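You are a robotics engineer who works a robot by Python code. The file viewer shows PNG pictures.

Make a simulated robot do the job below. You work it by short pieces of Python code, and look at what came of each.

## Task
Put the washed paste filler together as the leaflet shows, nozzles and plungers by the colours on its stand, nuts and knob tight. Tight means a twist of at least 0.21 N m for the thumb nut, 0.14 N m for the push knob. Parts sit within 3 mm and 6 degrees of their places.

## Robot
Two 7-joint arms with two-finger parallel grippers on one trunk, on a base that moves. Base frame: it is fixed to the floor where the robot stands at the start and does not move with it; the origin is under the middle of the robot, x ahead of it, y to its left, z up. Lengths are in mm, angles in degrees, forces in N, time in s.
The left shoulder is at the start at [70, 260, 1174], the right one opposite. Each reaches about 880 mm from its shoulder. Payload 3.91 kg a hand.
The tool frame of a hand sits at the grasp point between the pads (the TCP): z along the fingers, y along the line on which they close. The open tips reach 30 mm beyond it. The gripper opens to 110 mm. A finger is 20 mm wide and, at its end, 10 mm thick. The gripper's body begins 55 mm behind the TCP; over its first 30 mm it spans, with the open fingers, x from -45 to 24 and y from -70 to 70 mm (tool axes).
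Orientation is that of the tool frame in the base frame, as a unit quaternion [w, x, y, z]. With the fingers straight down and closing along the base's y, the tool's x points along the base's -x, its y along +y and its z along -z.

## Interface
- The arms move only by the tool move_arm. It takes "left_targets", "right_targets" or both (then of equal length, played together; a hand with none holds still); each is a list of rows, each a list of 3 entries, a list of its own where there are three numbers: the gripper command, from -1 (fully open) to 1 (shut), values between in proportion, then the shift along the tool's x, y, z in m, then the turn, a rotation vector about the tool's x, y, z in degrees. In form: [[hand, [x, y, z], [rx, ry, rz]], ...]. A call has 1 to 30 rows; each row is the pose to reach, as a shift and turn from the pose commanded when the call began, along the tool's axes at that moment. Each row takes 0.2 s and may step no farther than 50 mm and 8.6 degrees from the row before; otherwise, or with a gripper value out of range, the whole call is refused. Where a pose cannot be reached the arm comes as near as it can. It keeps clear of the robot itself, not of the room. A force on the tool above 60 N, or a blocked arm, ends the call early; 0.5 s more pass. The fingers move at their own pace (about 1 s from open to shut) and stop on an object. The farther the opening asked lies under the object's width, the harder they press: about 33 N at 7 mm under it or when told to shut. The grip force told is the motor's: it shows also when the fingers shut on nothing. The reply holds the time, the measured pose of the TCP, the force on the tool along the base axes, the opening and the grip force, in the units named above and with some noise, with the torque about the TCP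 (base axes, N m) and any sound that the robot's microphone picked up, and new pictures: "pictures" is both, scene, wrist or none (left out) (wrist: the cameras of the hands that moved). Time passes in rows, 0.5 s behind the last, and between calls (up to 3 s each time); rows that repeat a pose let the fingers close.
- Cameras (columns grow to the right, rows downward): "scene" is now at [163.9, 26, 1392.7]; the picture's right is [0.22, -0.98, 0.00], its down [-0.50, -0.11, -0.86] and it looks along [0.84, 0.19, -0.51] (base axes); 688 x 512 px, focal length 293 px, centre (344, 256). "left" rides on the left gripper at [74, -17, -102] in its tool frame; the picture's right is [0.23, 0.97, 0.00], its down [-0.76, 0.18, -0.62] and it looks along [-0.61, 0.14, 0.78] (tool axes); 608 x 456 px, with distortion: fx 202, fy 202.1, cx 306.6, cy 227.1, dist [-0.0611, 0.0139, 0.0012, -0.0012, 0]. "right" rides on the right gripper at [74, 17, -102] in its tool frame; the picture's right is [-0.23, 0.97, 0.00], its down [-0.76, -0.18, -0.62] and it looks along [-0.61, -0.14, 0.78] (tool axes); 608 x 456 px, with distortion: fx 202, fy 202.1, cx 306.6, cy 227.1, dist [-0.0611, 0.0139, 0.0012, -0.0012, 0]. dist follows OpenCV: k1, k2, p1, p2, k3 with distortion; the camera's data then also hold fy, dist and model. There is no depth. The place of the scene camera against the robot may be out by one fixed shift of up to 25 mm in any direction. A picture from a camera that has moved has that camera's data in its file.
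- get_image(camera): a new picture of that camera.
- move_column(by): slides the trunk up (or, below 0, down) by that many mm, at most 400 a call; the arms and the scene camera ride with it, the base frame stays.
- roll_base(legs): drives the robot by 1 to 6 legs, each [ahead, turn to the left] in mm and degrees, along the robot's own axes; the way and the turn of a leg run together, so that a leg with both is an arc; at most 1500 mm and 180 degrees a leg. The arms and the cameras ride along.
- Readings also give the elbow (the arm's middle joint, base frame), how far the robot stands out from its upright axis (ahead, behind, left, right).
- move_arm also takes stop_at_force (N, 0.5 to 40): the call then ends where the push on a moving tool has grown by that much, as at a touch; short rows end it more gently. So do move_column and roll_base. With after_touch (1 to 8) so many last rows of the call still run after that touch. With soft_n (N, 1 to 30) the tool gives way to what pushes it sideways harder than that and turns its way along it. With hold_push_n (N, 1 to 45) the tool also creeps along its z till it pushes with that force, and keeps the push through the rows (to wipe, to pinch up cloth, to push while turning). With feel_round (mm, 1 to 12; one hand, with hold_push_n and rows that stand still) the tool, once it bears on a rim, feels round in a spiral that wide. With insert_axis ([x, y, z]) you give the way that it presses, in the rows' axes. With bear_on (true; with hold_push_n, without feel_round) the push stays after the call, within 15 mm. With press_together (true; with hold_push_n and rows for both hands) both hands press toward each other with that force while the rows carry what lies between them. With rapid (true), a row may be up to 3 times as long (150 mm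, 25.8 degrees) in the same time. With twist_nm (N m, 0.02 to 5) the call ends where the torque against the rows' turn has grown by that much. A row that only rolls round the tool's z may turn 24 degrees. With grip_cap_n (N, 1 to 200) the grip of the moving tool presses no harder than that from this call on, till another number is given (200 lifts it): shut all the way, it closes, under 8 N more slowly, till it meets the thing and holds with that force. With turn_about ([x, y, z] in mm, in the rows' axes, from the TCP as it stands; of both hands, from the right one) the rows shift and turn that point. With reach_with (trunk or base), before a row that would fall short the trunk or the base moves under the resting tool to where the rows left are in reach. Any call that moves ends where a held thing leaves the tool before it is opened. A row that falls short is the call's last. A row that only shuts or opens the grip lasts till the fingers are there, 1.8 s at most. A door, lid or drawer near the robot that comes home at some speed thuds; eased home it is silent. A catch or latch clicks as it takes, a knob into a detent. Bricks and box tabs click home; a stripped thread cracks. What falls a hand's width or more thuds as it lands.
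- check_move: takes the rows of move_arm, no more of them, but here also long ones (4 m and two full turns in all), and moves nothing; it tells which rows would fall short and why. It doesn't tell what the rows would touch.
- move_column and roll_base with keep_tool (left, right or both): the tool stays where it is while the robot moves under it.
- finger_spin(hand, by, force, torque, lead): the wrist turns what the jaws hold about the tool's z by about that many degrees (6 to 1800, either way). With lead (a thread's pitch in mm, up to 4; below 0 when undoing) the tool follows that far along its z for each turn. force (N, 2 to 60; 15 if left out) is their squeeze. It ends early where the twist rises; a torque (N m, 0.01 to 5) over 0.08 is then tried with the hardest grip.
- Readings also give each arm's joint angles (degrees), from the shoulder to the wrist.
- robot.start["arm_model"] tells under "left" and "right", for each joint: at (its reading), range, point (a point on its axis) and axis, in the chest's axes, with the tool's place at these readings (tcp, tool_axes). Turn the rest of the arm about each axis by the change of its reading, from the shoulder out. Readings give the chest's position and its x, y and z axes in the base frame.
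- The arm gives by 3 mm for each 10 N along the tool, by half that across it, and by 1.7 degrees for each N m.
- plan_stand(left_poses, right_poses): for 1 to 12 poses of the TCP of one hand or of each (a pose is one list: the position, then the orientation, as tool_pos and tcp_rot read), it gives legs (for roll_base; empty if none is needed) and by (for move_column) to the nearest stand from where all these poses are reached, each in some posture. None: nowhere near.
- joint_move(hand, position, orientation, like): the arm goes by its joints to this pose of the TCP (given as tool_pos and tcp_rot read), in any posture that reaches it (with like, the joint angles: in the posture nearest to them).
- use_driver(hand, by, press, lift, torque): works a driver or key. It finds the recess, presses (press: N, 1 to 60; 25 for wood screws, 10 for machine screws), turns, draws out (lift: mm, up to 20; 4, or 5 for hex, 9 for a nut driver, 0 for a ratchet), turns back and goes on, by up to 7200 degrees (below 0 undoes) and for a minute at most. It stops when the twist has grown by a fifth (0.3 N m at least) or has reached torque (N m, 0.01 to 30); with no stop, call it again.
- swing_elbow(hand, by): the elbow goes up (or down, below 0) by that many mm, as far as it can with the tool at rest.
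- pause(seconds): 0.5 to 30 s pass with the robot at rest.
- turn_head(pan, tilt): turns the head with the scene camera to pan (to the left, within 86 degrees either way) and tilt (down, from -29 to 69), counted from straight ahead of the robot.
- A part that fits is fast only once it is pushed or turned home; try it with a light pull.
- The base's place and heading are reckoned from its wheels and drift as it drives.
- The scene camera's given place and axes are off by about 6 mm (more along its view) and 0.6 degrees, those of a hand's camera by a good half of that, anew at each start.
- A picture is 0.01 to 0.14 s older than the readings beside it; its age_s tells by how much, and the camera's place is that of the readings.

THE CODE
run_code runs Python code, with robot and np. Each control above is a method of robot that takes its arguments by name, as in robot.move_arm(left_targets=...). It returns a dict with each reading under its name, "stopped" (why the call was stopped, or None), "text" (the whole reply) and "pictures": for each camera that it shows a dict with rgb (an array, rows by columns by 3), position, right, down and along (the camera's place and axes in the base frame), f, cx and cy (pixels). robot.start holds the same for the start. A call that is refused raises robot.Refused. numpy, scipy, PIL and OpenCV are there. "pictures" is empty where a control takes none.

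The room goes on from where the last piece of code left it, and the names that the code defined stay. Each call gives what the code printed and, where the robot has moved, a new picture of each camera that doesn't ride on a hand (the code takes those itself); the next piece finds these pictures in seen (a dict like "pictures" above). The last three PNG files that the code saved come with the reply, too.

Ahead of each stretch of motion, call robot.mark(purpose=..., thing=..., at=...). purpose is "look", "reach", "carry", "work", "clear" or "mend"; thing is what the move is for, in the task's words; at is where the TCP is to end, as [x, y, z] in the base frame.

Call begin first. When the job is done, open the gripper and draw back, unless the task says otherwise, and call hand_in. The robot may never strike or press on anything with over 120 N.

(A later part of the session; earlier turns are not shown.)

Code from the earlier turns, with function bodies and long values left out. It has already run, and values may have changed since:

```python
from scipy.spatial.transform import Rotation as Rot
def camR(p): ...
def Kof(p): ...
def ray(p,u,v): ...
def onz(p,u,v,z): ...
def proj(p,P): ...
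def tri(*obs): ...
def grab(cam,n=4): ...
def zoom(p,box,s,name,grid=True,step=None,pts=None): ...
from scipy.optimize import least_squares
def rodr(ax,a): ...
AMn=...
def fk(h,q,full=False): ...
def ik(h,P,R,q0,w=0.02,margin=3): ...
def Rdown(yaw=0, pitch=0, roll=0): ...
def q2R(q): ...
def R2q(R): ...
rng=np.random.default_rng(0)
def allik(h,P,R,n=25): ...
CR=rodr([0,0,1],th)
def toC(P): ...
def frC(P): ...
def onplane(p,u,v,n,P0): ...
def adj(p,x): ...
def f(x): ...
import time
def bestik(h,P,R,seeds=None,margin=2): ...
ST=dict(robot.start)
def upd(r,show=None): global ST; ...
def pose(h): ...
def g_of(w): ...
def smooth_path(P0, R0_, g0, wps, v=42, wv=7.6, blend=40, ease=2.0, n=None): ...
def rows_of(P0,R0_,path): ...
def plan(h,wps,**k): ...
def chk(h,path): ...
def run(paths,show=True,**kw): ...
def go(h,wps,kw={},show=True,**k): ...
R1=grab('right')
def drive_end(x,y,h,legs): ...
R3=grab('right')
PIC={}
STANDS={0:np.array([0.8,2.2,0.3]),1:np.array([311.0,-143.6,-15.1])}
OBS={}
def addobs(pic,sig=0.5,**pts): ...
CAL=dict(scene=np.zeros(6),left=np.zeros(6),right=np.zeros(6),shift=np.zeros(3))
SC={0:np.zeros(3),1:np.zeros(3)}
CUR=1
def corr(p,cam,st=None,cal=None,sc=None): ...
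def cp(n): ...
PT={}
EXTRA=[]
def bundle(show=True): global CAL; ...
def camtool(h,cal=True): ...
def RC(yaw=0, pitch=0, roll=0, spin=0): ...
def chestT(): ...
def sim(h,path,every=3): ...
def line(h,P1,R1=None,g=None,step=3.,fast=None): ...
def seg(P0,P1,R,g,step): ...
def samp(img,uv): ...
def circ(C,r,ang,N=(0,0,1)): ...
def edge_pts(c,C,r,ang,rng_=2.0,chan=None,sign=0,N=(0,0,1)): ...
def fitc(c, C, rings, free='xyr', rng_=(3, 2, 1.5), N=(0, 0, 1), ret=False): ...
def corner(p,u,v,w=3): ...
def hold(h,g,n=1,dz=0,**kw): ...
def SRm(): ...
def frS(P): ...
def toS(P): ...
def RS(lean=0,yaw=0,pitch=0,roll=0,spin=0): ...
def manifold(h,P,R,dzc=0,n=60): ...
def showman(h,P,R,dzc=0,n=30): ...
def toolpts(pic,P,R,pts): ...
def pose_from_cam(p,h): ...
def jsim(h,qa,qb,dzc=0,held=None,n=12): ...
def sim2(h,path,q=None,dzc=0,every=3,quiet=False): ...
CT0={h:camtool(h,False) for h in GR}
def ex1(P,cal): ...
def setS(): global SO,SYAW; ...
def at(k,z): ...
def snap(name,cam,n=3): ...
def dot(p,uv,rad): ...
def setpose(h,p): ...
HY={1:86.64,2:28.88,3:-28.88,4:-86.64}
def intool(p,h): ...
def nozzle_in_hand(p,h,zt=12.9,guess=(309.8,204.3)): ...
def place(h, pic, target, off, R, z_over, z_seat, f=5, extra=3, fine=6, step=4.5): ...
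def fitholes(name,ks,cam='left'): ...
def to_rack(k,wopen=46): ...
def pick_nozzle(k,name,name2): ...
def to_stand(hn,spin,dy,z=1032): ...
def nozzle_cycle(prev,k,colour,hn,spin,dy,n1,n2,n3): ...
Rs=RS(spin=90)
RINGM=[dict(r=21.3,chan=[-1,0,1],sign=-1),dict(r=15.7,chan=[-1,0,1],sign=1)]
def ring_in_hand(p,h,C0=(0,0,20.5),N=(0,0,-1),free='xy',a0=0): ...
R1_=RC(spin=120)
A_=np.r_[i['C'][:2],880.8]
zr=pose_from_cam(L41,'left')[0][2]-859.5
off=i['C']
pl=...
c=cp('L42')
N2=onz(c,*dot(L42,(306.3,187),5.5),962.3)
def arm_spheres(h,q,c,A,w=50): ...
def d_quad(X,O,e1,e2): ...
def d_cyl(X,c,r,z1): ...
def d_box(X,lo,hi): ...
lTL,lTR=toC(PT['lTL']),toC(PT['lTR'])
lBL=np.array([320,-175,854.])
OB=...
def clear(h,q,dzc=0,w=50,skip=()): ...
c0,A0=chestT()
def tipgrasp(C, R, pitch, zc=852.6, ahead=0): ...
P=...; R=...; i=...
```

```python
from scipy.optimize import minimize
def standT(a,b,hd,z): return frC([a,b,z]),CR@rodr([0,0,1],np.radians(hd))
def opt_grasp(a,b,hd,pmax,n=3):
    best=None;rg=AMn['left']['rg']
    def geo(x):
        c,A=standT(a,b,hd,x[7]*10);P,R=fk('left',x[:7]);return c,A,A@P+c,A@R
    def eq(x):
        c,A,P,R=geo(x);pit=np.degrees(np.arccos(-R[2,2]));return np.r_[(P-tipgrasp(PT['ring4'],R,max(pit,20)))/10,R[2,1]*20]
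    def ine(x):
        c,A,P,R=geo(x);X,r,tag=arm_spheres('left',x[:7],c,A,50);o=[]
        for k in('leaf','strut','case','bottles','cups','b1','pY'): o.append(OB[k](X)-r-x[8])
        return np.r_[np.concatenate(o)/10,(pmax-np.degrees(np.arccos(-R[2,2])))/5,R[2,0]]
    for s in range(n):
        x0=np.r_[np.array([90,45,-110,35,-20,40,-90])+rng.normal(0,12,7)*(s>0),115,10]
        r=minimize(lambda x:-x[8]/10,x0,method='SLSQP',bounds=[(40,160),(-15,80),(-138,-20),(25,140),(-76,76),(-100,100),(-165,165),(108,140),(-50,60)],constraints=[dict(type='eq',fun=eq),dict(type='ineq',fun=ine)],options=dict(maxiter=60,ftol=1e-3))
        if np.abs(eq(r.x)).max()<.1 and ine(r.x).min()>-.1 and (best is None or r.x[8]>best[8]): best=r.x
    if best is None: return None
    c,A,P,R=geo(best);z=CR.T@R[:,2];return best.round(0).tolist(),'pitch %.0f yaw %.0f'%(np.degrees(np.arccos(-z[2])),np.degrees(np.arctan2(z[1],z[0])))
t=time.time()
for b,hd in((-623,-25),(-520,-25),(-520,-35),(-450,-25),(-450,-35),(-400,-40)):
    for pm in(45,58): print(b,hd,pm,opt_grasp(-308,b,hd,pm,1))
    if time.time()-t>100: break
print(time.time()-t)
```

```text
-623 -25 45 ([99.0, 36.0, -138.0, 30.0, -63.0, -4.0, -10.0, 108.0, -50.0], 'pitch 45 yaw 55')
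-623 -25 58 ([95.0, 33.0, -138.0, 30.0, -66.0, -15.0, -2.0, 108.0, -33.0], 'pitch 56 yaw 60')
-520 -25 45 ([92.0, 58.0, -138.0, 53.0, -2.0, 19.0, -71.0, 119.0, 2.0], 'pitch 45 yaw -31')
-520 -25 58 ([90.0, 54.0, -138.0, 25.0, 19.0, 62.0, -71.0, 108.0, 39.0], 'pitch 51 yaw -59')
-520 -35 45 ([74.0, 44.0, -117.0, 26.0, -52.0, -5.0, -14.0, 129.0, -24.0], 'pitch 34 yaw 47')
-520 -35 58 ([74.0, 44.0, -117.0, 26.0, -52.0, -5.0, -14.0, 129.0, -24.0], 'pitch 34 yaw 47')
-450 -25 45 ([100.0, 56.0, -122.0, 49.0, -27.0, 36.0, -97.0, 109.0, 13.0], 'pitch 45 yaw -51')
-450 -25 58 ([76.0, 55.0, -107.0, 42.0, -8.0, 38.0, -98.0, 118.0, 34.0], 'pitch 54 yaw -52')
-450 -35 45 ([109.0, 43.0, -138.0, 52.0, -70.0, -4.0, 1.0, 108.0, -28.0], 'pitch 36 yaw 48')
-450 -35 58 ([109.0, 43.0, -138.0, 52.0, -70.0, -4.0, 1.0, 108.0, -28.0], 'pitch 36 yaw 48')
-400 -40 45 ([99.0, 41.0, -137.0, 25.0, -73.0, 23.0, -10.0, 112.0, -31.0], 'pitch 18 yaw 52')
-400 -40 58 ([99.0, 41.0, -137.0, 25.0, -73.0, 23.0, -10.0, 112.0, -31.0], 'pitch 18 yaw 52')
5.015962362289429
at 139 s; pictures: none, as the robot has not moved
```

```python
def opt_grasp(a,b,hd,pmax,n=3):
    best=None
    def geo(x):
        c,A=standT(a,b,hd,x[7]*10);P,R=fk('left',x[:7]);return c,A,A@P+c,A@R
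    def eq(x):
        c,A,P,R=geo(x);pit=np.degrees(np.arccos(-R[2,2]));return np.r_[(P-tipgrasp(PT['ring4'],R,max(pit,20)))/10,R[2,1]*20]
    def ine(x):
        c,A,P,R=geo(x);X,r,tag=arm_spheres('left',x[:7],c,A,50);o=[]
        for k in('leaf','strut','case','bottles','cups','b1','pY'): o.append(OB[k](X)-r-x[8])
        return np.r_[np.concatenate(o)/10,(pmax-np.degrees(np.arccos(-R[2,2])))/5,R[2,0],-(CR.T@R[:,2])[1]*5-1]
    for s in range(n):
        x0=np.r_[np.array([85,60+(hd+25)*-1,-105,35,0,50,-95])+rng.normal(0,8,7)*(s>0),112,0]
        r=minimize(lambda x:-x[8]/10,x0,method='SLSQP',bounds=[(40,160),(-15,85),(-138,-20),(20,140),(-76,76),(-100,100),(-165,165),(106,140),(-50,60)],constraints=[dict(type='eq',fun=eq),dict(type='ineq',fun=ine)],options=dict(maxiter=80,ftol=1e-3))
        if np.abs(eq(r.x)).max()<.1 and ine(r.x).min()>-.1 and (best is None or r.x[8]>best[8]): best=r.x
    if best is None: return None
    c,A,P,R=geo(best);z=CR.T@R[:,2];return best.round(0).tolist(),'pitch %.0f yaw %.0f'%(np.degrees(np.arccos(-z[2])),np.degrees(np.arctan2(z[1],z[0])))
for b,hd in((-623,-25),(-623,-15),(-623,-35),(-520,-25),(-520,-15),(-480,-25),(-480,-35),(-430,-30)):
    for pm in(42,52,64): print(b,hd,pm,opt_grasp(-308,b,hd,pm,2))
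```

```text
-623 -25 42 ([100.0, 63.0, -138.0, 48.0, -15.0, 25.0, -75.0, 114.0, -8.0], 'pitch 42 yaw -22')
-623 -25 52 ([80.0, 63.0, -114.0, 30.0, -8.0, 47.0, -92.0, 114.0, -14.0], 'pitch 52 yaw -40')
-623 -25 64 ([85.0, 61.0, -138.0, 20.0, 33.0, 55.0, -55.0, 107.0, 17.0], 'pitch 56 yaw -43')
-623 -15 42 ([88.0, 44.0, -122.0, 30.0, -23.0, 29.0, -80.0, 114.0, -12.0], 'pitch 42 yaw -20')
-623 -15 52 ([91.0, 51.0, -123.0, 40.0, -10.0, 29.0, -80.0, 111.0, -4.0], 'pitch 52 yaw -27')
-623 -15 64 ([91.0, 51.0, -138.0, 32.0, 22.0, 39.0, -61.0, 106.0, 6.0], 'pitch 62 yaw -35')
-623 -35 42 ([68.0, 74.0, -117.0, 42.0, -2.0, 26.0, -74.0, 125.0, -8.0], 'pitch 42 yaw -23')
-623 -35 52 ([86.0, 84.0, -125.0, 53.0, 0.0, 26.0, -82.0, 116.0, -1.0], 'pitch 52 yaw -28')
-623 -35 64 ([64.0, 75.0, -108.0, 20.0, 29.0, 62.0, -67.0, 109.0, 15.0], 'pitch 59 yaw -47')
-520 -25 42 ([92.0, 54.0, -138.0, 36.0, -3.0, 47.0, -83.0, 115.0, -1.0], 'pitch 42 yaw -50')
-520 -25 52 ([83.0, 52.0, -138.0, 20.0, 27.0, 60.0, -64.0, 111.0, 40.0], 'pitch 50 yaw -57')
-520 -25 64 ([86.0, 53.0, -129.0, 20.0, 14.0, 67.0, -78.0, 108.0, 38.0], 'pitch 53 yaw -60')
-520 -15 42 ([87.0, 39.0, -127.0, 40.0, -15.0, 21.0, -72.0, 119.0, -6.0], 'pitch 42 yaw -25')
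-520 -15 52 ([90.0, 39.0, -138.0, 20.0, 17.0, 57.0, -65.0, 106.0, 26.0], 'pitch 52 yaw -51')
-520 -15 64 ([84.0, 47.0, -115.0, 38.0, 1.0, 39.0, -87.0, 111.0, 24.0], 'pitch 61 yaw -44')
-480 -25 42 ([85.0, 46.0, -138.0, 20.0, 7.0, 63.0, -80.0, 114.0, 21.0], 'pitch 42 yaw -62')
-480 -25 52 ([89.0, 48.0, -138.0, 20.0, 15.0, 68.0, -75.0, 108.0, 42.0], 'pitch 47 yaw -65')
-480 -25 64 ([87.0, 51.0, -116.0, 22.0, -16.0, 66.0, -107.0, 108.0, 37.0], 'pitch 55 yaw -64')
-480 -35 42 ([76.0, 60.0, -138.0, 20.0, 28.0, 63.0, -70.0, 117.0, 42.0], 'pitch 42 yaw -65')
-480 -35 52 ([78.0, 61.0, -138.0, 21.0, 27.0, 64.0, -71.0, 116.0, 44.0], 'pitch 43 yaw -66')
-480 -35 64 ([85.0, 70.0, -125.0, 41.0, 0.0, 53.0, -95.0, 115.0, 36.0], 'pitch 51 yaw -61')
-430 -30 42 ([83.0, 49.0, -138.0, 20.0, 14.0, 66.0, -81.0, 115.0, 44.0], 'pitch 42 yaw -71')
-430 -30 52 ([86.0, 55.0, -129.0, 34.0, -3.0, 56.0, -95.0, 115.0, 38.0], 'pitch 47 yaw -67')
-430 -30 64 ([79.0, 57.0, -117.0, 36.0, -7.0, 49.0, -100.0, 119.0, 36.0], 'pitch 49 yaw -62')
at 139 s; pictures: none, as the robot has not moved
```

```python
robot.mark(purpose='clear',thing='ring',at=frC([130,-470,1130]).round().tolist())
hold('left',g_of(52),1,show=False)
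P,R=pose('left')
pl=plan('left',[(P+[0,0,45],Rs),(frS([-90,50,1070]),RS(spin=105)),(frC([150,-520,1135]),RC(yaw=-25,pitch=25,spin=180))],v=30,blend=22)
Rr=RC(spin=62)
pr=plan('right',[(frC([-20,-1090,1300]),RC(spin=155),g_of(70)),(at('ring3',1215),Rr,g_of(54))],v=40,blend=60)
print(len(pl),len(pr));qL,_=sim2('left',pl,every=5);qR,_=sim2('right',pr,every=5)
print(chk('left',pl),chk('right',pr))
print('after trunk');sim2('left',[pl[-1]],q=qL,dzc=-140);sim2('right',smooth_path(at('ring3',1075),Rr,0,[(at('ring3',881),Rr),(at('ring3',1020),Rr),(frS([0,HY[4],1005]),RS(spin=90)),(frS([0,HY[4],968]),RS(spin=90))]),q=qR,dzc=-140)
```

```text
16 27
0 [ 227. -771.  975.] err 0.0 [  80.    7. -113.   72.  -64.   -2.  -85.] elbow [ 207. -564. 1346.]
5 [ 147. -755. 1064.] err 0.0 [  87.   11. -105.  100.  -75.   -6.  -49.] elbow [ 222. -543. 1393.]
10 [ 143. -629. 1105.] err 0.0 [  91.   29. -106.  134.  -79.  -24.   -8.] elbow [ 243. -422. 1417.]
15 [ 150. -520. 1135.] err 35.2 [ 114.   37. -146.  143.  -47.  -40.   -0.] elbow [ 223. -354. 1528.]
0 [ -204. -1113.  1367.] err 0.0 [ 168.   60. -135.  141.  -82.   41. -109.] elbow [ -435. -1206.  1618.]
5 [ -131. -1104.  1341.] err 0.0 [ 154.   51. -134.  135.  -72.   32.  -69.] elbow [ -357. -1200.  1640.]
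10 [  -55. -1094.  1313.] err 0.0 [ 141.   41. -132.  125.  -66.   27.  -32.] elbow [ -273. -1188.  1641.]
15 [   24. -1076.  1282.] err 0.0 [ 130.   32. -129.  112.  -64.   25.    4.] elbow [ -191. -1166.  1622.]
20 [  105. -1051.  1248.] err 0.0 [ 120.   21. -125.   96.  -64.   25.   38.] elbow [ -115. -1131.  1586.]
25 [  182. -1027.  1217.] err 0.0 [ 111.   10. -122.   74.  -68.   27.   64.] elbow [  -51. -1080.  1539.]
26 [  186. -1026.  1215.] err 0.0 [ 110.    9. -122.   73.  -68.   27.   66.] elbow [  -47. -1076.  1536.]
left hand would fall short: row 14, 15, 16 (row 14: joint 3, 4 at its end (1 is at the shoulder); short by 22.0 mm and 5.0 degrees; the last pose is in reach with the trunk moved by -300.0 mm; with reach_with the robot looks for a place from which the rows are in reach) right hand would fall short: row 26, 27 (row 26: joint 3, 7 at its end (1 is at the shoulder); short by 4.0 mm and 106.0 degrees; another posture of the arm reaches the last pose; with reach_with the robot looks for a place from which the rows are in reach)
after trunk
0 [ 150. -520. 1135.] err 54.8 [ 148.   37. -146.  143.  -48.   -3.   -0.] elbow [ 125. -307. 1534.]
0 [  186. -1026.  1065.] err 0.0 [ 109.    9. -122.   73.  -68.   26.   66.] elbow [  -46. -1077.  1390.]
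3 [  186. -1026.   949.] err 0.0 [  97.    8. -125.   68.  -60.   19.   66.] elbow [  -29. -1077.  1312.]
6 [  186. -1026.   938.] err 0.0 [  96.    8. -126.   68.  -59.   18.   66.] elbow [  -28. -1076.  1304.]
9 [ 198. -991. 1016.] err 0.0 [ 104.    5. -124.   71.  -63.   24.   62.] elbow [  -24. -1054.  1359.]
12 [ 230. -897.  997.] err 0.0 [ 103.   -9. -128.   62.  -59.   29.   48.] elbow [   8. -970. 1344.]
14 [ 234. -886.  968.] err 0.0 [  99.  -11. -130.   59.  -57.   28.   46.] elbow [  14. -956. 1322.]
at 140 s; pictures: scene
```

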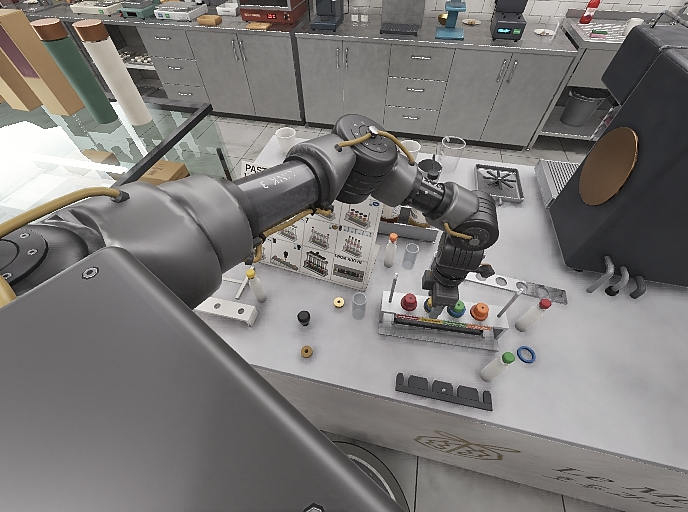

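```python
def rows_of(P0,R0_,path):
    out=[];prev=np.zeros(3)
    for P,R,g in path:
        v=np.degrees(Rot.from_matrix(R0_.T@R).as_rotvec());n=np.linalg.norm(v)
        if n>90:
            v2=v*(n-360)/n
            if np.linalg.norm(v2-prev)<np.linalg.norm(v-prev): v=v2
        prev=v;out.append([round(g,4),(R0_.T@(P-P0)/1000).round(6).tolist(),v.round(4).tolist()])
    return out
P,R=pose('left')
pl=plan('left',[(P+[0,0,45],Rs),(frS([-20,40,1120]),RS(spin=110)),(frC([285,-520,1170]),RC(yaw=-25,pitch=22,spin=180))],v=28,blend=22)
print(len(pl),len(pr));qL,_=sim2('left',pl,every=4)
print(chk('left',pl),chk('right',pr))
print('after trunk');q_=qL
for d in(-35,-70,-105,-140): q_,_=sim2('left',[pl[-1]],q=q_,dzc=d)
```

```text
17 27
0 [ 227. -771.  975.] err 0.0 [  80.    7. -113.   72.  -64.   -2.  -85.] elbow [ 207. -564. 1346.]
4 [ 215. -765. 1077.] err 0.0 [  89.   11. -106.   86.  -74.    0.  -64.] elbow [ 224. -540. 1408.]
8 [ 226. -700. 1133.] err 0.0 [  94.   24. -101.  105.  -78.   -4.  -41.] elbow [ 241. -455. 1438.]
12 [ 260. -597. 1154.] err 0.0 [  95.   43. -100.  119.  -77.  -14.  -28.] elbow [ 233. -332. 1444.]
16 [ 285. -520. 1170.] err 0.0 [ 97.  57. -99. 125. -76. -20. -23.] elbow [ 201. -246. 1444.]
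every row is in reach every row is in reach
after trunk
0 [ 285. -520. 1170.] err 0.0 [101.  57. -98. 126. -80. -15. -21.] elbow [ 199. -245. 1429.]
0 [ 285. -520. 1170.] err 0.0 [106.  57. -96. 127. -83.  -9. -20.] elbow [ 195. -245. 1413.]
0 [ 285. -520. 1170.] err 0.0 [ 114.   56. -100.  126.  -83.   -4.  -20.] elbow [ 188. -244. 1408.]
0 [ 285. -520. 1170.] err 0.0 [ 121.   55. -103.  125.  -83.    2.  -20.] elbow [ 179. -244. 1402.]
at 140 s; pictures: scene
```

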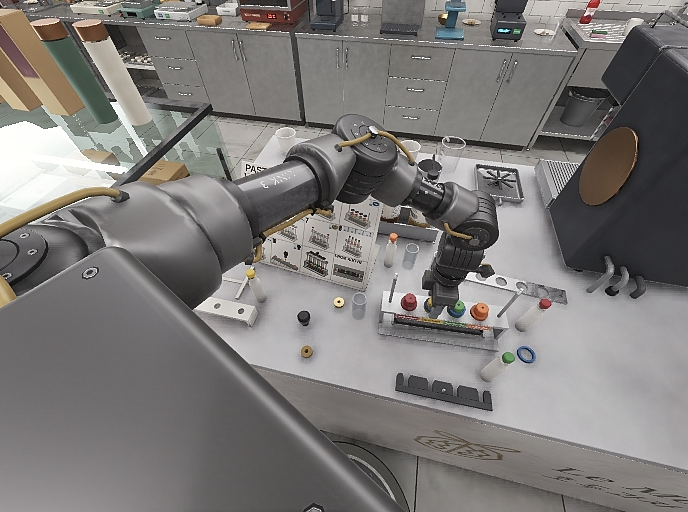

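```python
robot.mark(purpose='reach',thing='ring',at=at('ring3',881).round().tolist())
r=run({'left':pl,'right':pr})
r=upd(robot.move_column(by=-140,keep_tool='left'),'both');print(toC(r['left_tool_pos']),toC(r['right_tool_pos']),r['chest position'])
snap('R44','right');snap('S15','scene');c=cp('R44')
zoom(R44,(0,0,608,330),3,'a.png',pts=proj(c,[PT[k] for k in('ring3','pG','pR','pRt','pRb','dFR','sFR','stud','barR','plL','b3','b4')]+[frS([0,HY[k],962.3]) for k in HY]))
```

```text
left pos [879.0, 61.9, 1170.0] F [0.5, -0.3, 0.0] T [0.03, 0.01, -0.01] w 52.0 g 0.1 q [104, 56, -111, 125, -69, -18, -24]
right pos [869.0, -452.7, 1215.7] F [-0.2, -0.5, -0.3] T [0.0, 0.0, 0.0] w 55.1 g 0.1 q [109, 10, -120, 72, -70, 26, 64]
  t 146.1 stopped: None ["left joints allow a turn about the tool's z of: [150.0, -190.0]", "right joints allow a turn about the tool's z of: [110.0, -250.0]"]
left pos [878.8, 61.4, 1170.4] F [-0.4, -1.6, -0.4] T [-0.04, 0.02, 0.01] w 52.0 g 0.0 q [123, 55, -105, 125, -82, 2, -20]
right pos [869.5, -452.6, 1074.7] F [-0.1, -0.3, -0.1] T [0.02, -0.02, 0.02] w 55.1 g 0.0 q [110, 10, -121, 72, -69, 27, 65]
  t 148.8 stopped: None []
[ 286.96 -521.66 1170.4 ] [  186.78 -1025.89  1074.7 ] [310.1, -145.7, 1283.4]
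at 149 s; pictures: scene, a.png
```

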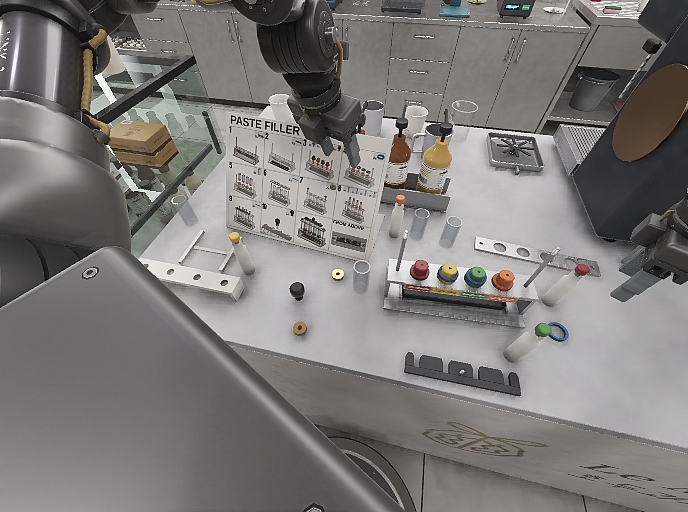

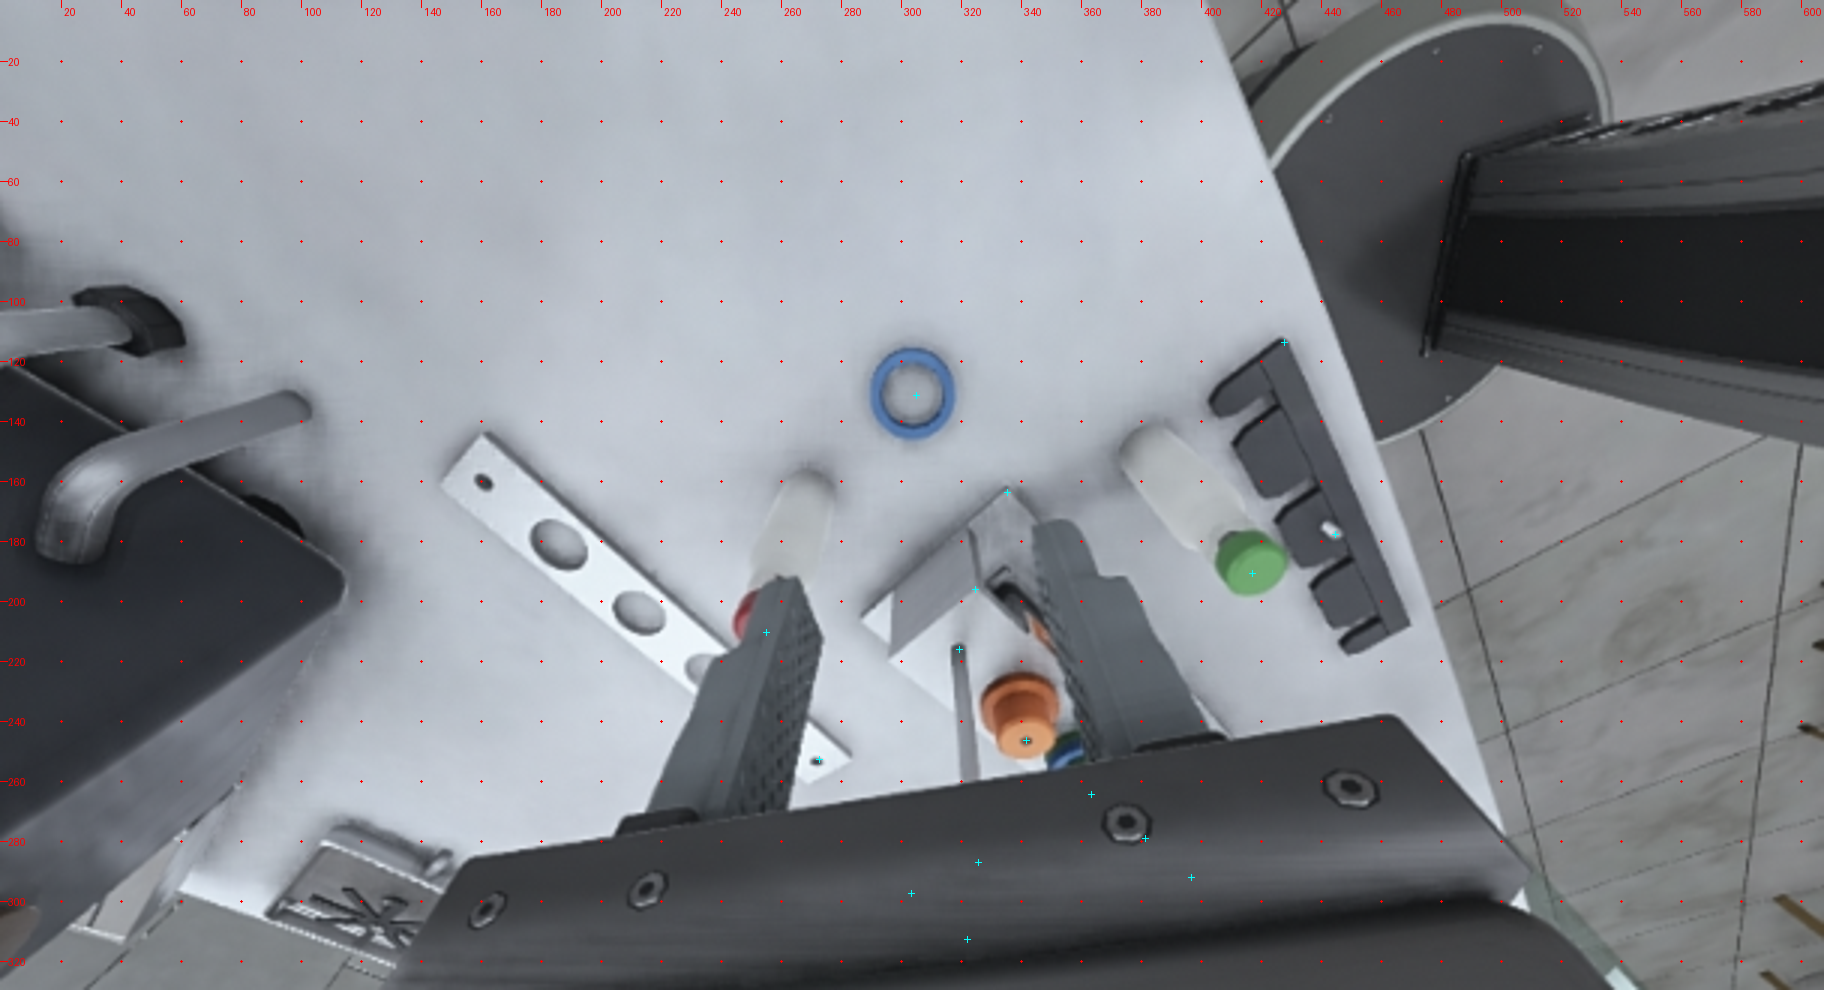

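```python
sl=[dot(L16,uv,5) for uv in((164.3,267),(242.3,279),(406.5,302),(460.5,308.5))];sr=[dot(R44,uv,5) for uv in((449.5,262),(375,273.3),(215.3,295.7),(162,302.5))];print(np.array(sl),np.array(sr))
FL=[(230.5,168.5),(230.5,192),(386.5,202),(374.5,221)];FR=[(383.3,166.5),(383.5,191),(230.5,199.3),(241,219)]
def ex2(P,cal):
    cl=adj(CT0['left'],cal['left']);cr=adj(CT0['right'],cal['right']);r=[]
    for a,b in zip(sl,sr): r+=list((proj(cr,onplane(cl,*a,[1,0,0],[24,0,0])*[1,-1,1])-b)/.5)
    for a,b,x in zip(FL,FR,(9.5,-9.5,9.5,-9.5)): r+=list((proj(cr,onplane(cl,*a,[1,0,0],[x,0,0])*[1,-1,1])-b)/1.0)
    return r
EXTRA[:]=[ex1,ex2]
c=cp('R44');i=fitc(c,onz(c,303.7,130.7,859.5),RINGM);addobs('R44',.3,ring3=i['uv'])
addobs('R44',.6,stud=(444.6,177.3),barR=(427.5,112.3),barL=(469.3,207.5),sFR=(335.3,161.5),plL=dot(R44,(271.7,253.3),3.5),dFR=(325,195.5),pG=(416.8,190.3))
print('plR',toC(onz(c,*dot(R44,(160.8,160.3),5),859.7)));addobs('R44',.4,plR=dot(R44,(160.8,160.3),5));addobs('S5',.8,plR=(561.7,294.2))
import inspect
def bundle(show=True):
    global CAL
    ns=[n for n in OBS if len(OBS[n])>1];sts=[s for s in SC if s!=CUR];pics=sorted({p for n in ns for p in OBS[n]})
    X0=np.array([tri(*[(cp(p),*uv) for p,(uv,_) in OBS[n].items()])[0] for n in ns]);k=21+3*len(sts);k2=k+3*len(pics)
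    idx={p:[i for i,n in enumerate(ns) if p in OBS[n]] for p in pics}
    UV={p:np.array([OBS[ns[i]][p][0] for i in idx[p]]) for p in pics};SG={p:np.array([OBS[ns[i]][p][1] for i in idx[p]])[:,None] for p in pics}
    cache={}
    def un(x): return dict(scene=x[:6],left=x[6:12],right=x[12:18],shift=x[18:21]),{**{CUR:np.zeros(3)},**{s:x[21+3*i:24+3*i] for i,s in enumerate(sts)}}
    def f(x,det=False):
        cal,sc=un(x);X=x[k2:].reshape(-1,3);r=[];D={}
        for j,p in enumerate(pics):
            key=(x[:k].tobytes(),x[k+3*j:k+3*j+3].tobytes(),X[idx[p]].tobytes())
            if (p,key) not in cache:
                c=corr(*PIC[p],cal=cal,sc=sc);c['position']=c['position']+x[k+3*j:k+3*j+3]
                cache[p,key]=np.atleast_2d(proj(c,X[idx[p]]))-UV[p]
            e=cache[p,key];D[p]=e;r.append((e/SG[p]).ravel())
        if det: return D
        for e in EXTRA: r.append(np.ravel(e(dict(zip(ns,X)),cal)))
        return np.concatenate(r+[x[:3]/5,x[3:6]/.5,x[6:9]/2.5,x[9:12]/.35,x[12:15]/2.5,x[15:18]/.35,x[18:21]/12,(x[21:k].reshape(-1,3)/[15,15,1.5]).ravel(),x[k:k2]/.7])
    x0=np.r_[CAL['scene'],CAL['left'],CAL['right'],CAL['shift'],np.ravel([SC[s] for s in sts]),np.zeros(k2-k),X0.ravel()]
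    s=least_squares(f,x0,loss='soft_l1',f_scale=1.5,x_scale='jac',max_nfev=12)
    CAL,sc=un(s.x);SC.update(sc);PT.update(zip(ns,s.x[k2:].reshape(-1,3)))
    sd=np.sqrt(np.diag(np.linalg.pinv(s.jac.T@s.jac)))
    if show:
        print(CAL,SC);print('sd',sd[6:18],'pic offsets rms',s.x[k:k2].reshape(-1,3).std(0))
        for p,e in f(s.x,True).items():
            bad=[(ns[i],v.round(1).tolist()) for i,v in zip(idx[p],e) if np.abs(v).max()>1.3]
            if bad: print(p,'rms %.2f'%np.sqrt((e**2).mean()),bad)
    return dict(zip(ns,sd[k2:].reshape(-1,3)))
t=time.time();SD=bundle();setS();print(time.time()-t,np.round(ex2(PT,CAL),1))
for k in('ring3','pR','pG','plL','plR'):print(k,toC(PT[k]))
```

```text
[[164.04 266.74]
 [242.46 278.95]
 [406.43 303.48]
 [460.58 310.45]] [[449.9  261.48]
 [374.95 275.34]
 [216.5  296.16]
 [161.17 305.19]]
plR [  392.27 -1149.95   859.7 ]
{'scene': array([ 5.67, -1.07, -2.05,  0.36, -0.17,  0.23]), 'left': array([-1.16,  0.87,  2.22,  0.  , -0.21, -0.19]), 'right': array([-0.72,  1.17,  0.28, -0.81,  0.14, -0.09]), 'shift': array([-0.32, -7.23, -3.16])} {0: array([-0.23, -3.56,  0.02]), 1: array([0., 0., 0.])}
sd [0.26 0.61 0.77 0.07 0.05 0.05 0.27 0.63 0.8  0.12 0.08 0.09] pic offsets rms [0.56 0.38 0.32]
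L0 rms 0.60 [('nut2', [1.5, 1.0])]
R0 rms 0.51 [('nut2', [0.6, 1.5])]
R44 rms 0.51 [('sFR', [0.3, 1.6])]
S0 rms 0.36 [('cc', [-1.5, -0.3])]
S2 rms 0.53 [('b4', [-0.2, -1.4])]
S [ 228.86 -799.75    0.  ] 13.771326438538031 pitch 57.815639187187564 z 932.0916824203599
8.593539714813232 [-0.2  0.7 -0.2 -3.3 -2.   3.9  1.5  0.1  1.   0.2  0.6 -1.1 -0.6  0.3  0.6 -0.5]
ring3 [  188.01 -1026.81   859.41]
pR [  264.88 -1022.15   986.74]
pG [ 112.28 -923.63  985.32]
plL [ 412.37 -879.48  859.65]
plR [  392.78 -1149.45   859.21]
at 149 s; pictures: none, as the robot has not moved
```

```python
Rr=RC(spin=40);setpose('right',R44)
pr=plan('right',[(at('ring3',1020),Rr),(at('ring3',922),Rr)],v=32);print(chk('right',pr+[(at('ring3',880),Rr,0)]))
r=run({'right':pr});snap('R45','right');c=cp('R45');i=fitc(c,np.r_[PT['ring3'][:2],859.5],RINGM);print(toC(i['C']),i['r'],i['mad']);addobs('R45',.3,ring3=i['uv'])
zoom(R45,(0,0,608,330),2.5,'a.png',pts=np.vstack([i['out'],proj(c,[PT[k] for k in('sFR','dFR','pG','barR','stud')])]))
```

```text
every row is in reach
right pos [872.0, -450.9, 919.4] F [-1.3, 0.0, 0.1] T [0.01, 0.03, 0.0] w 55.1 g 0.1 q [91, 8, -119, 63, -64, 14, 83]
  t 150.8 stopped: None ["right joints allow a turn about the tool's z of: [100.0, -270.0]"]
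[  189.74 -1027.69   859.5 ] [21.24 15.49] 0.17060781133227174
at 151 s; pictures: scene, a.png
```

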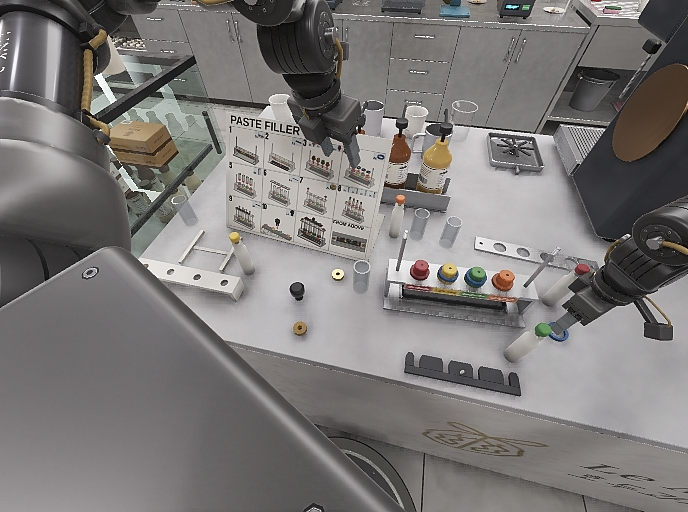

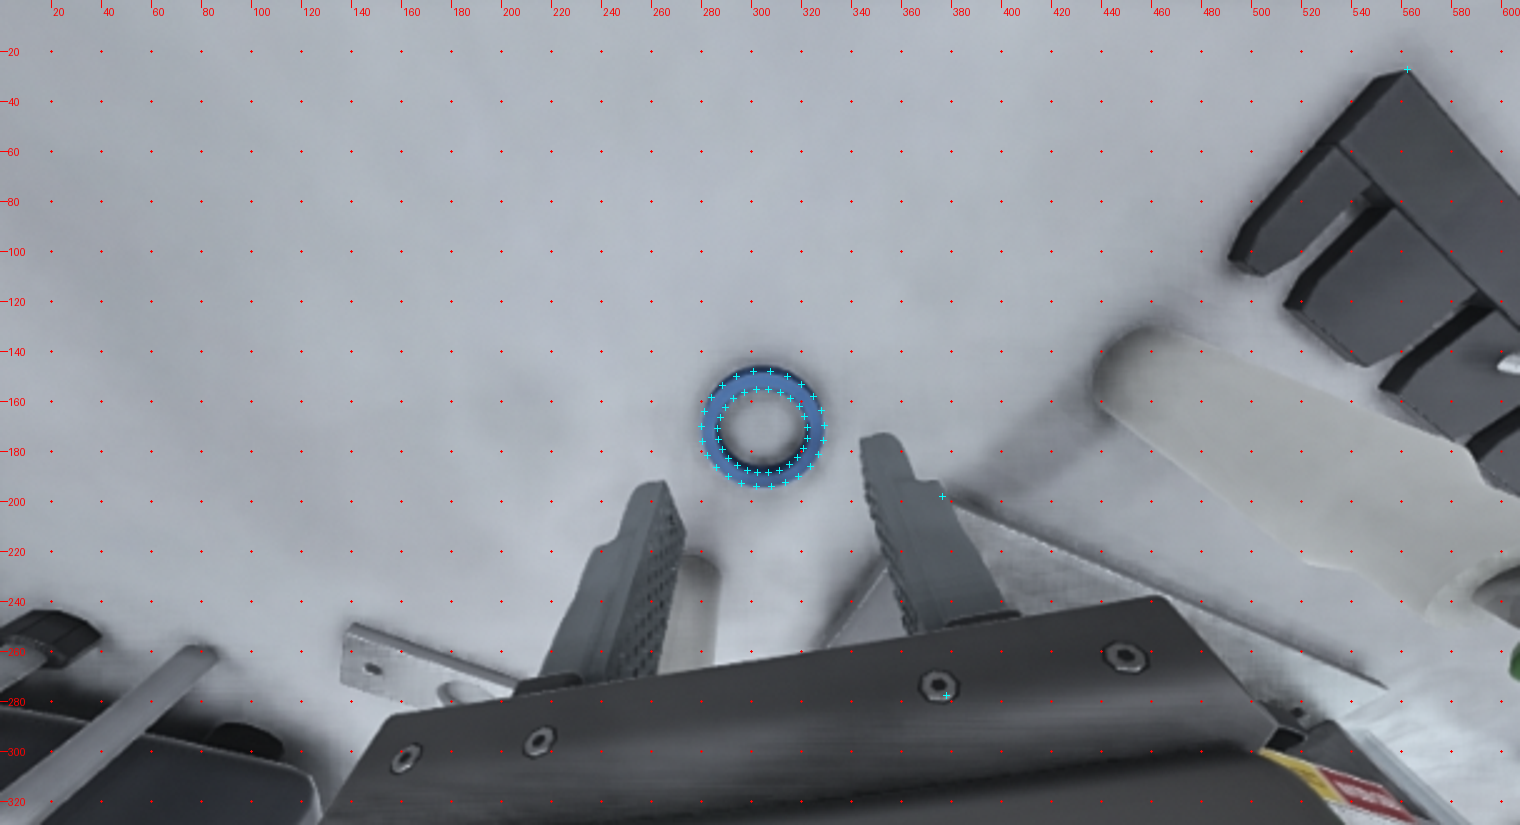

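```python
addobs('R45',.6,barR=(562.3,27.5),plR=dot(R45,(148.5,266.7),4.5))
setpose('right',R45);A_=np.r_[i['C'][:2],880.8]
run({'right':plan('right',[(A_,Rr,g_of(50))],v=14)})
r=hold('right',1,1,grip_cap_n=15);snap('R46','right');zr=pose_from_cam(R46,'right')[0][2]-859.5;print(zr)
i=ring_in_hand(R46,'right',(0,0,zr),free='xyz');i=ring_in_hand(R46,'right',(0,0,(zr+i['C'][2])/2));off=i['C']
P,R=pose('right')
pr=plan('right',[(P+[0,0,125],R),(frS([-62,-170,1035]),RS(spin=70)),(frS([-50,-88,1028]),Rs),(frS([0,HY[4]+off[0],1001]),Rs)],v=34,blend=18)
t=chk('right',pr+[(frS([0,HY[4],966]),Rs,1)]);print(t)
if ST['right_gripper_width']>39 and t.startswith('every'):
    robot.mark(purpose='carry',thing='ring',at=frS([0,HY[4],968]).round().tolist())
    r=run({'right':pr});snap('R47','right');i=ring_in_hand(R47,'right',off)
    zoom(R47,(220,100,380,260),6,'a.png',pts=np.vstack([i['out'],proj(cp('R47'),frS([0,HY[4],962.3]))]))
```

```text
right pos [872.5, -453.4, 880.1] F [-0.5, 0.3, 0.8] T [0.02, 0.01, 0.0] w 50.8 g 0.1 q [88, 6, -123, 59, -60, 14, 82]
  t 152.0 stopped: None ["right joints allow a turn about the tool's z of: [110.0, -270.0]"]
right pos [871.7, -453.5, 882.2] F [0.4, 0.3, 1.0] T [0.03, 0.04, -0.02] w 41.1 g 12.4 q [88, 6, -123, 58, -60, 15, 81]
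  t 153.5 stopped: None ["right joints allow a turn about the tool's z of: [110.0, -270.0]"]
22.497956722663957
ring in hand [-1.15 -0.6  21.79] [21.05 21.   16.05 16.  ] 0.13 [34, 34, 34, 34]
ring in hand [-1.31 -0.63 22.14] [21.05 21.   16.05 16.  ] 0.14 [34, 34, 34, 34]
every row is in reach
right pos [891.9, -308.0, 999.6] F [0.0, -0.1, -0.2] T [-0.01, 0.01, -0.01] w 41.1 g 13.3 q [101, -10, -125, 59, -62, 28, 44]
  t 157.0 stopped: None ["right joints allow a turn about the tool's z of: [140.0, -230.0]"]
ring in hand [-1.37 -0.66 22.14] [21.05 21.   16.05 16.  ] 0.15 [34, 27, 34, 18]
at 157 s; pictures: scene, a.png
```

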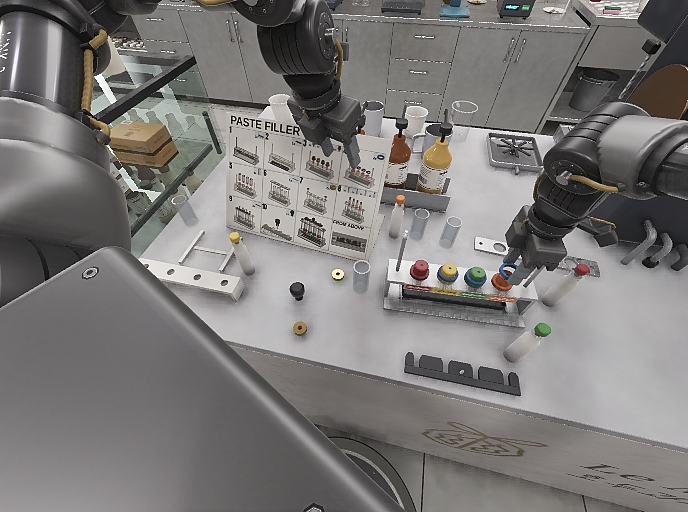

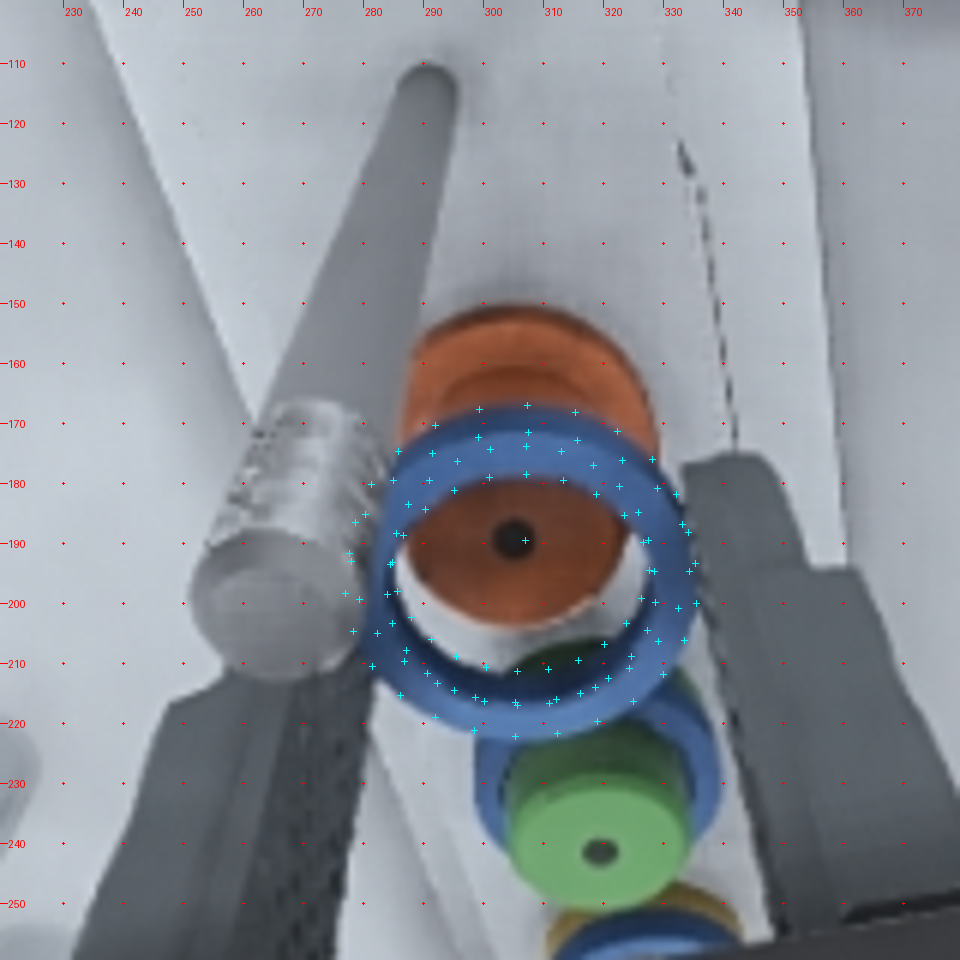

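```python
c=cp('R47');N4=onz(c,*dot(R47,(305,189),5.5),962.3);print(toS(N4),toS(onz(c,*dot(R47,(319.4,241.3),5),962.3)))
r=place('right',R47,N4,i['C'],Rs,pose_from_cam(R47,'right')[0][2]-4,969.3,f=4,step=3.5)
snap('R48','right');print(toS(pose_from_cam(R48,'right')[0]));zoom(R48,(220,100,380,260),4,'a.png')
```

```text
[  1.38 -86.96 962.3 ] [  0.68 -29.69 962.3 ]
right pos [892.9, -307.7, 968.5] F [0.0, 0.3, -0.9] T [-0.01, 0.01, 0.01] w 41.1 g 12.8 q [98, -11, -126, 57, -61, 27, 43]
  t 160.3 stopped: stopped in row 13 (right hand): the force on the tool changed by as much as was asked; the commanded pose now lies on the row's line, as far along as the tool got ["right joints allow a turn about the tool's z of: [140.0, -230.0]", "stopped in row 13 (right hand): the force on the tool changed by as much as was asked; the commanded pose now lies on the row's line, as far along as the tool got"]
aim [  0.72 -88.34 969.3 ] got [  1.14 -87.91 968.5 ]
[ -0.21 -87.92 970.01]
at 160 s; pictures: scene, a.png
```

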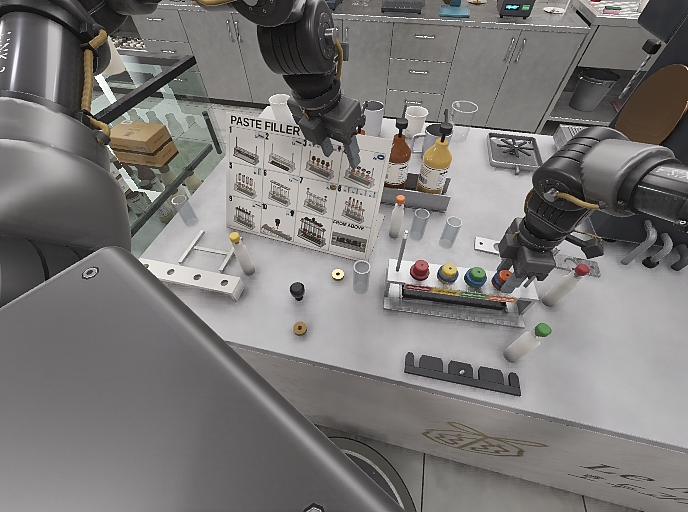

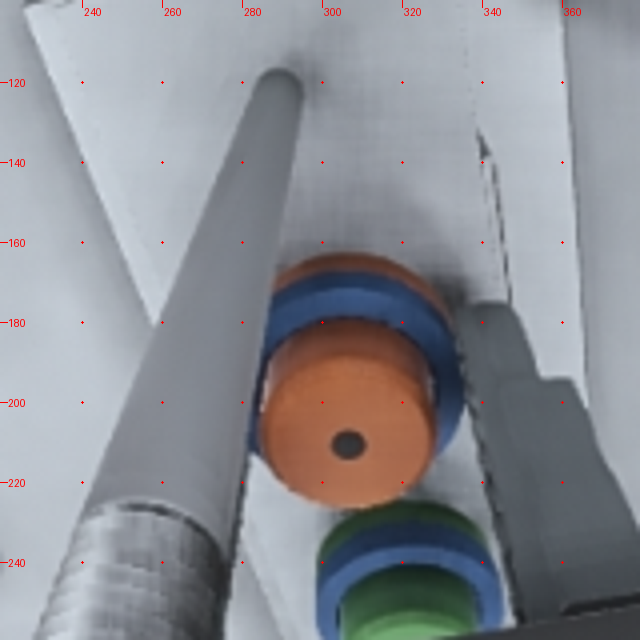

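```python
robot.mark(purpose='clear',thing='ring',at=frC([-70,-1080,1195]).round().tolist())
hold('right',g_of(52),1,show=False)
P,R=pose('right')
pr=plan('right',[(P+[0,0,50],Rs),(frS([-70,-95,1075]),Rs),(frC([-70,-1080,1195]),RC(yaw=-25,spin=150))],v=40,blend=22);t=chk('right',pr);print(t)
if t.startswith('every'): r=run({'right':pr})
PIC['R1']=(R1,'right',0);PIC['R3']=(R3,'right',1)
X,e=tri((cp('R1'),51,242),(cp('R3'),42,268));print('plant',toC(X),e)
print(toC(ST['right_elbow']),ST['stands out'])
```

```text
every row is in reach
right pos [625.3, -551.1, 1198.2] F [0.0, -0.2, -0.4] T [-0.01, 0.02, -0.04] w 51.7 g 0.0 q [139, 44, -120, 128, -75, 31, 18]
  t 164.1 stopped: None ["right joints allow a turn about the tool's z of: [150.0, -190.0]"]
plant [-1357.19  -876.59   742.24] [2.36 2.36]
[ -281.34 -1197.71  1492.  ] [547.0, 284.0, 625.0, 583.0]
at 164 s; pictures: scene
```

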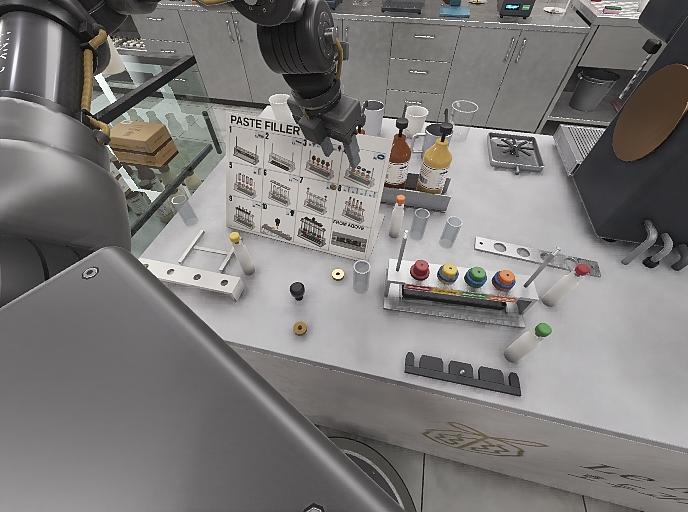

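```python
robot.mark(purpose='reach',thing='ring behind the leaflet',at=frC([294,-405,1170]).round().tolist())
r=upd(robot.roll_base(legs=[[0,-64.5],[-168,0],[0,59]]),'both');print(r['robot x, y, heading'],toC(np.r_[r['robot x, y, heading'][:2],0]))
STANDS[2]=np.array(r['robot x, y, heading']);SC[2]=np.zeros(3);CUR=2
snap('S16','scene',6);snap('L49','left');snap('R49','right')
ks=['b1','b2','b3','b4','pY','pO','pG','pR','nut1','nut2','knob','pLt','pRt','pLb','pRb','sFL','sFR','dFL','dBL','dFR','stud','barL','barR','plL','plR','lTL','lTR','lBL','Hn','Hf']
zoom(S16,(130,90,688,450),3.3,'a.png',pts=proj(cp('S16'),[PT[k] for k in ks]))
zoom(L49,(0,0,608,300),3,'b.png',pts=proj(cp('L49'),[PT[k] for k in ks]))
```

```text
left pos [788.1, -518.7, 1170.2] F [-0.7, 0.2, -0.3] T [0.01, 0.03, 0.02] w 52.0 g 0.1 q [123, 55, -105, 125, -82, 2, -20]
right pos [133.5, -630.1, 1197.8] F [-0.1, 0.1, -0.2] T [0.0, -0.03, 0.01] w 51.7 g 0.0 q [139, 44, -120, 128, -75, 31, 18]
  t 171.1 stopped: stopped in leg 1: the robot was blocked (the scanner: something stands in the base's way); the commanded pose is now the measured one ['stops so far: 1', "stopped in leg 1: the robot was blocked (the scanner: something stands in the base's way); the commanded pose is now the measured one"]
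[308.9, -147.5, -72.9] [-310.93 -626.34    0.  ]
at 171 s; pictures: scene, a.png, b.png
```

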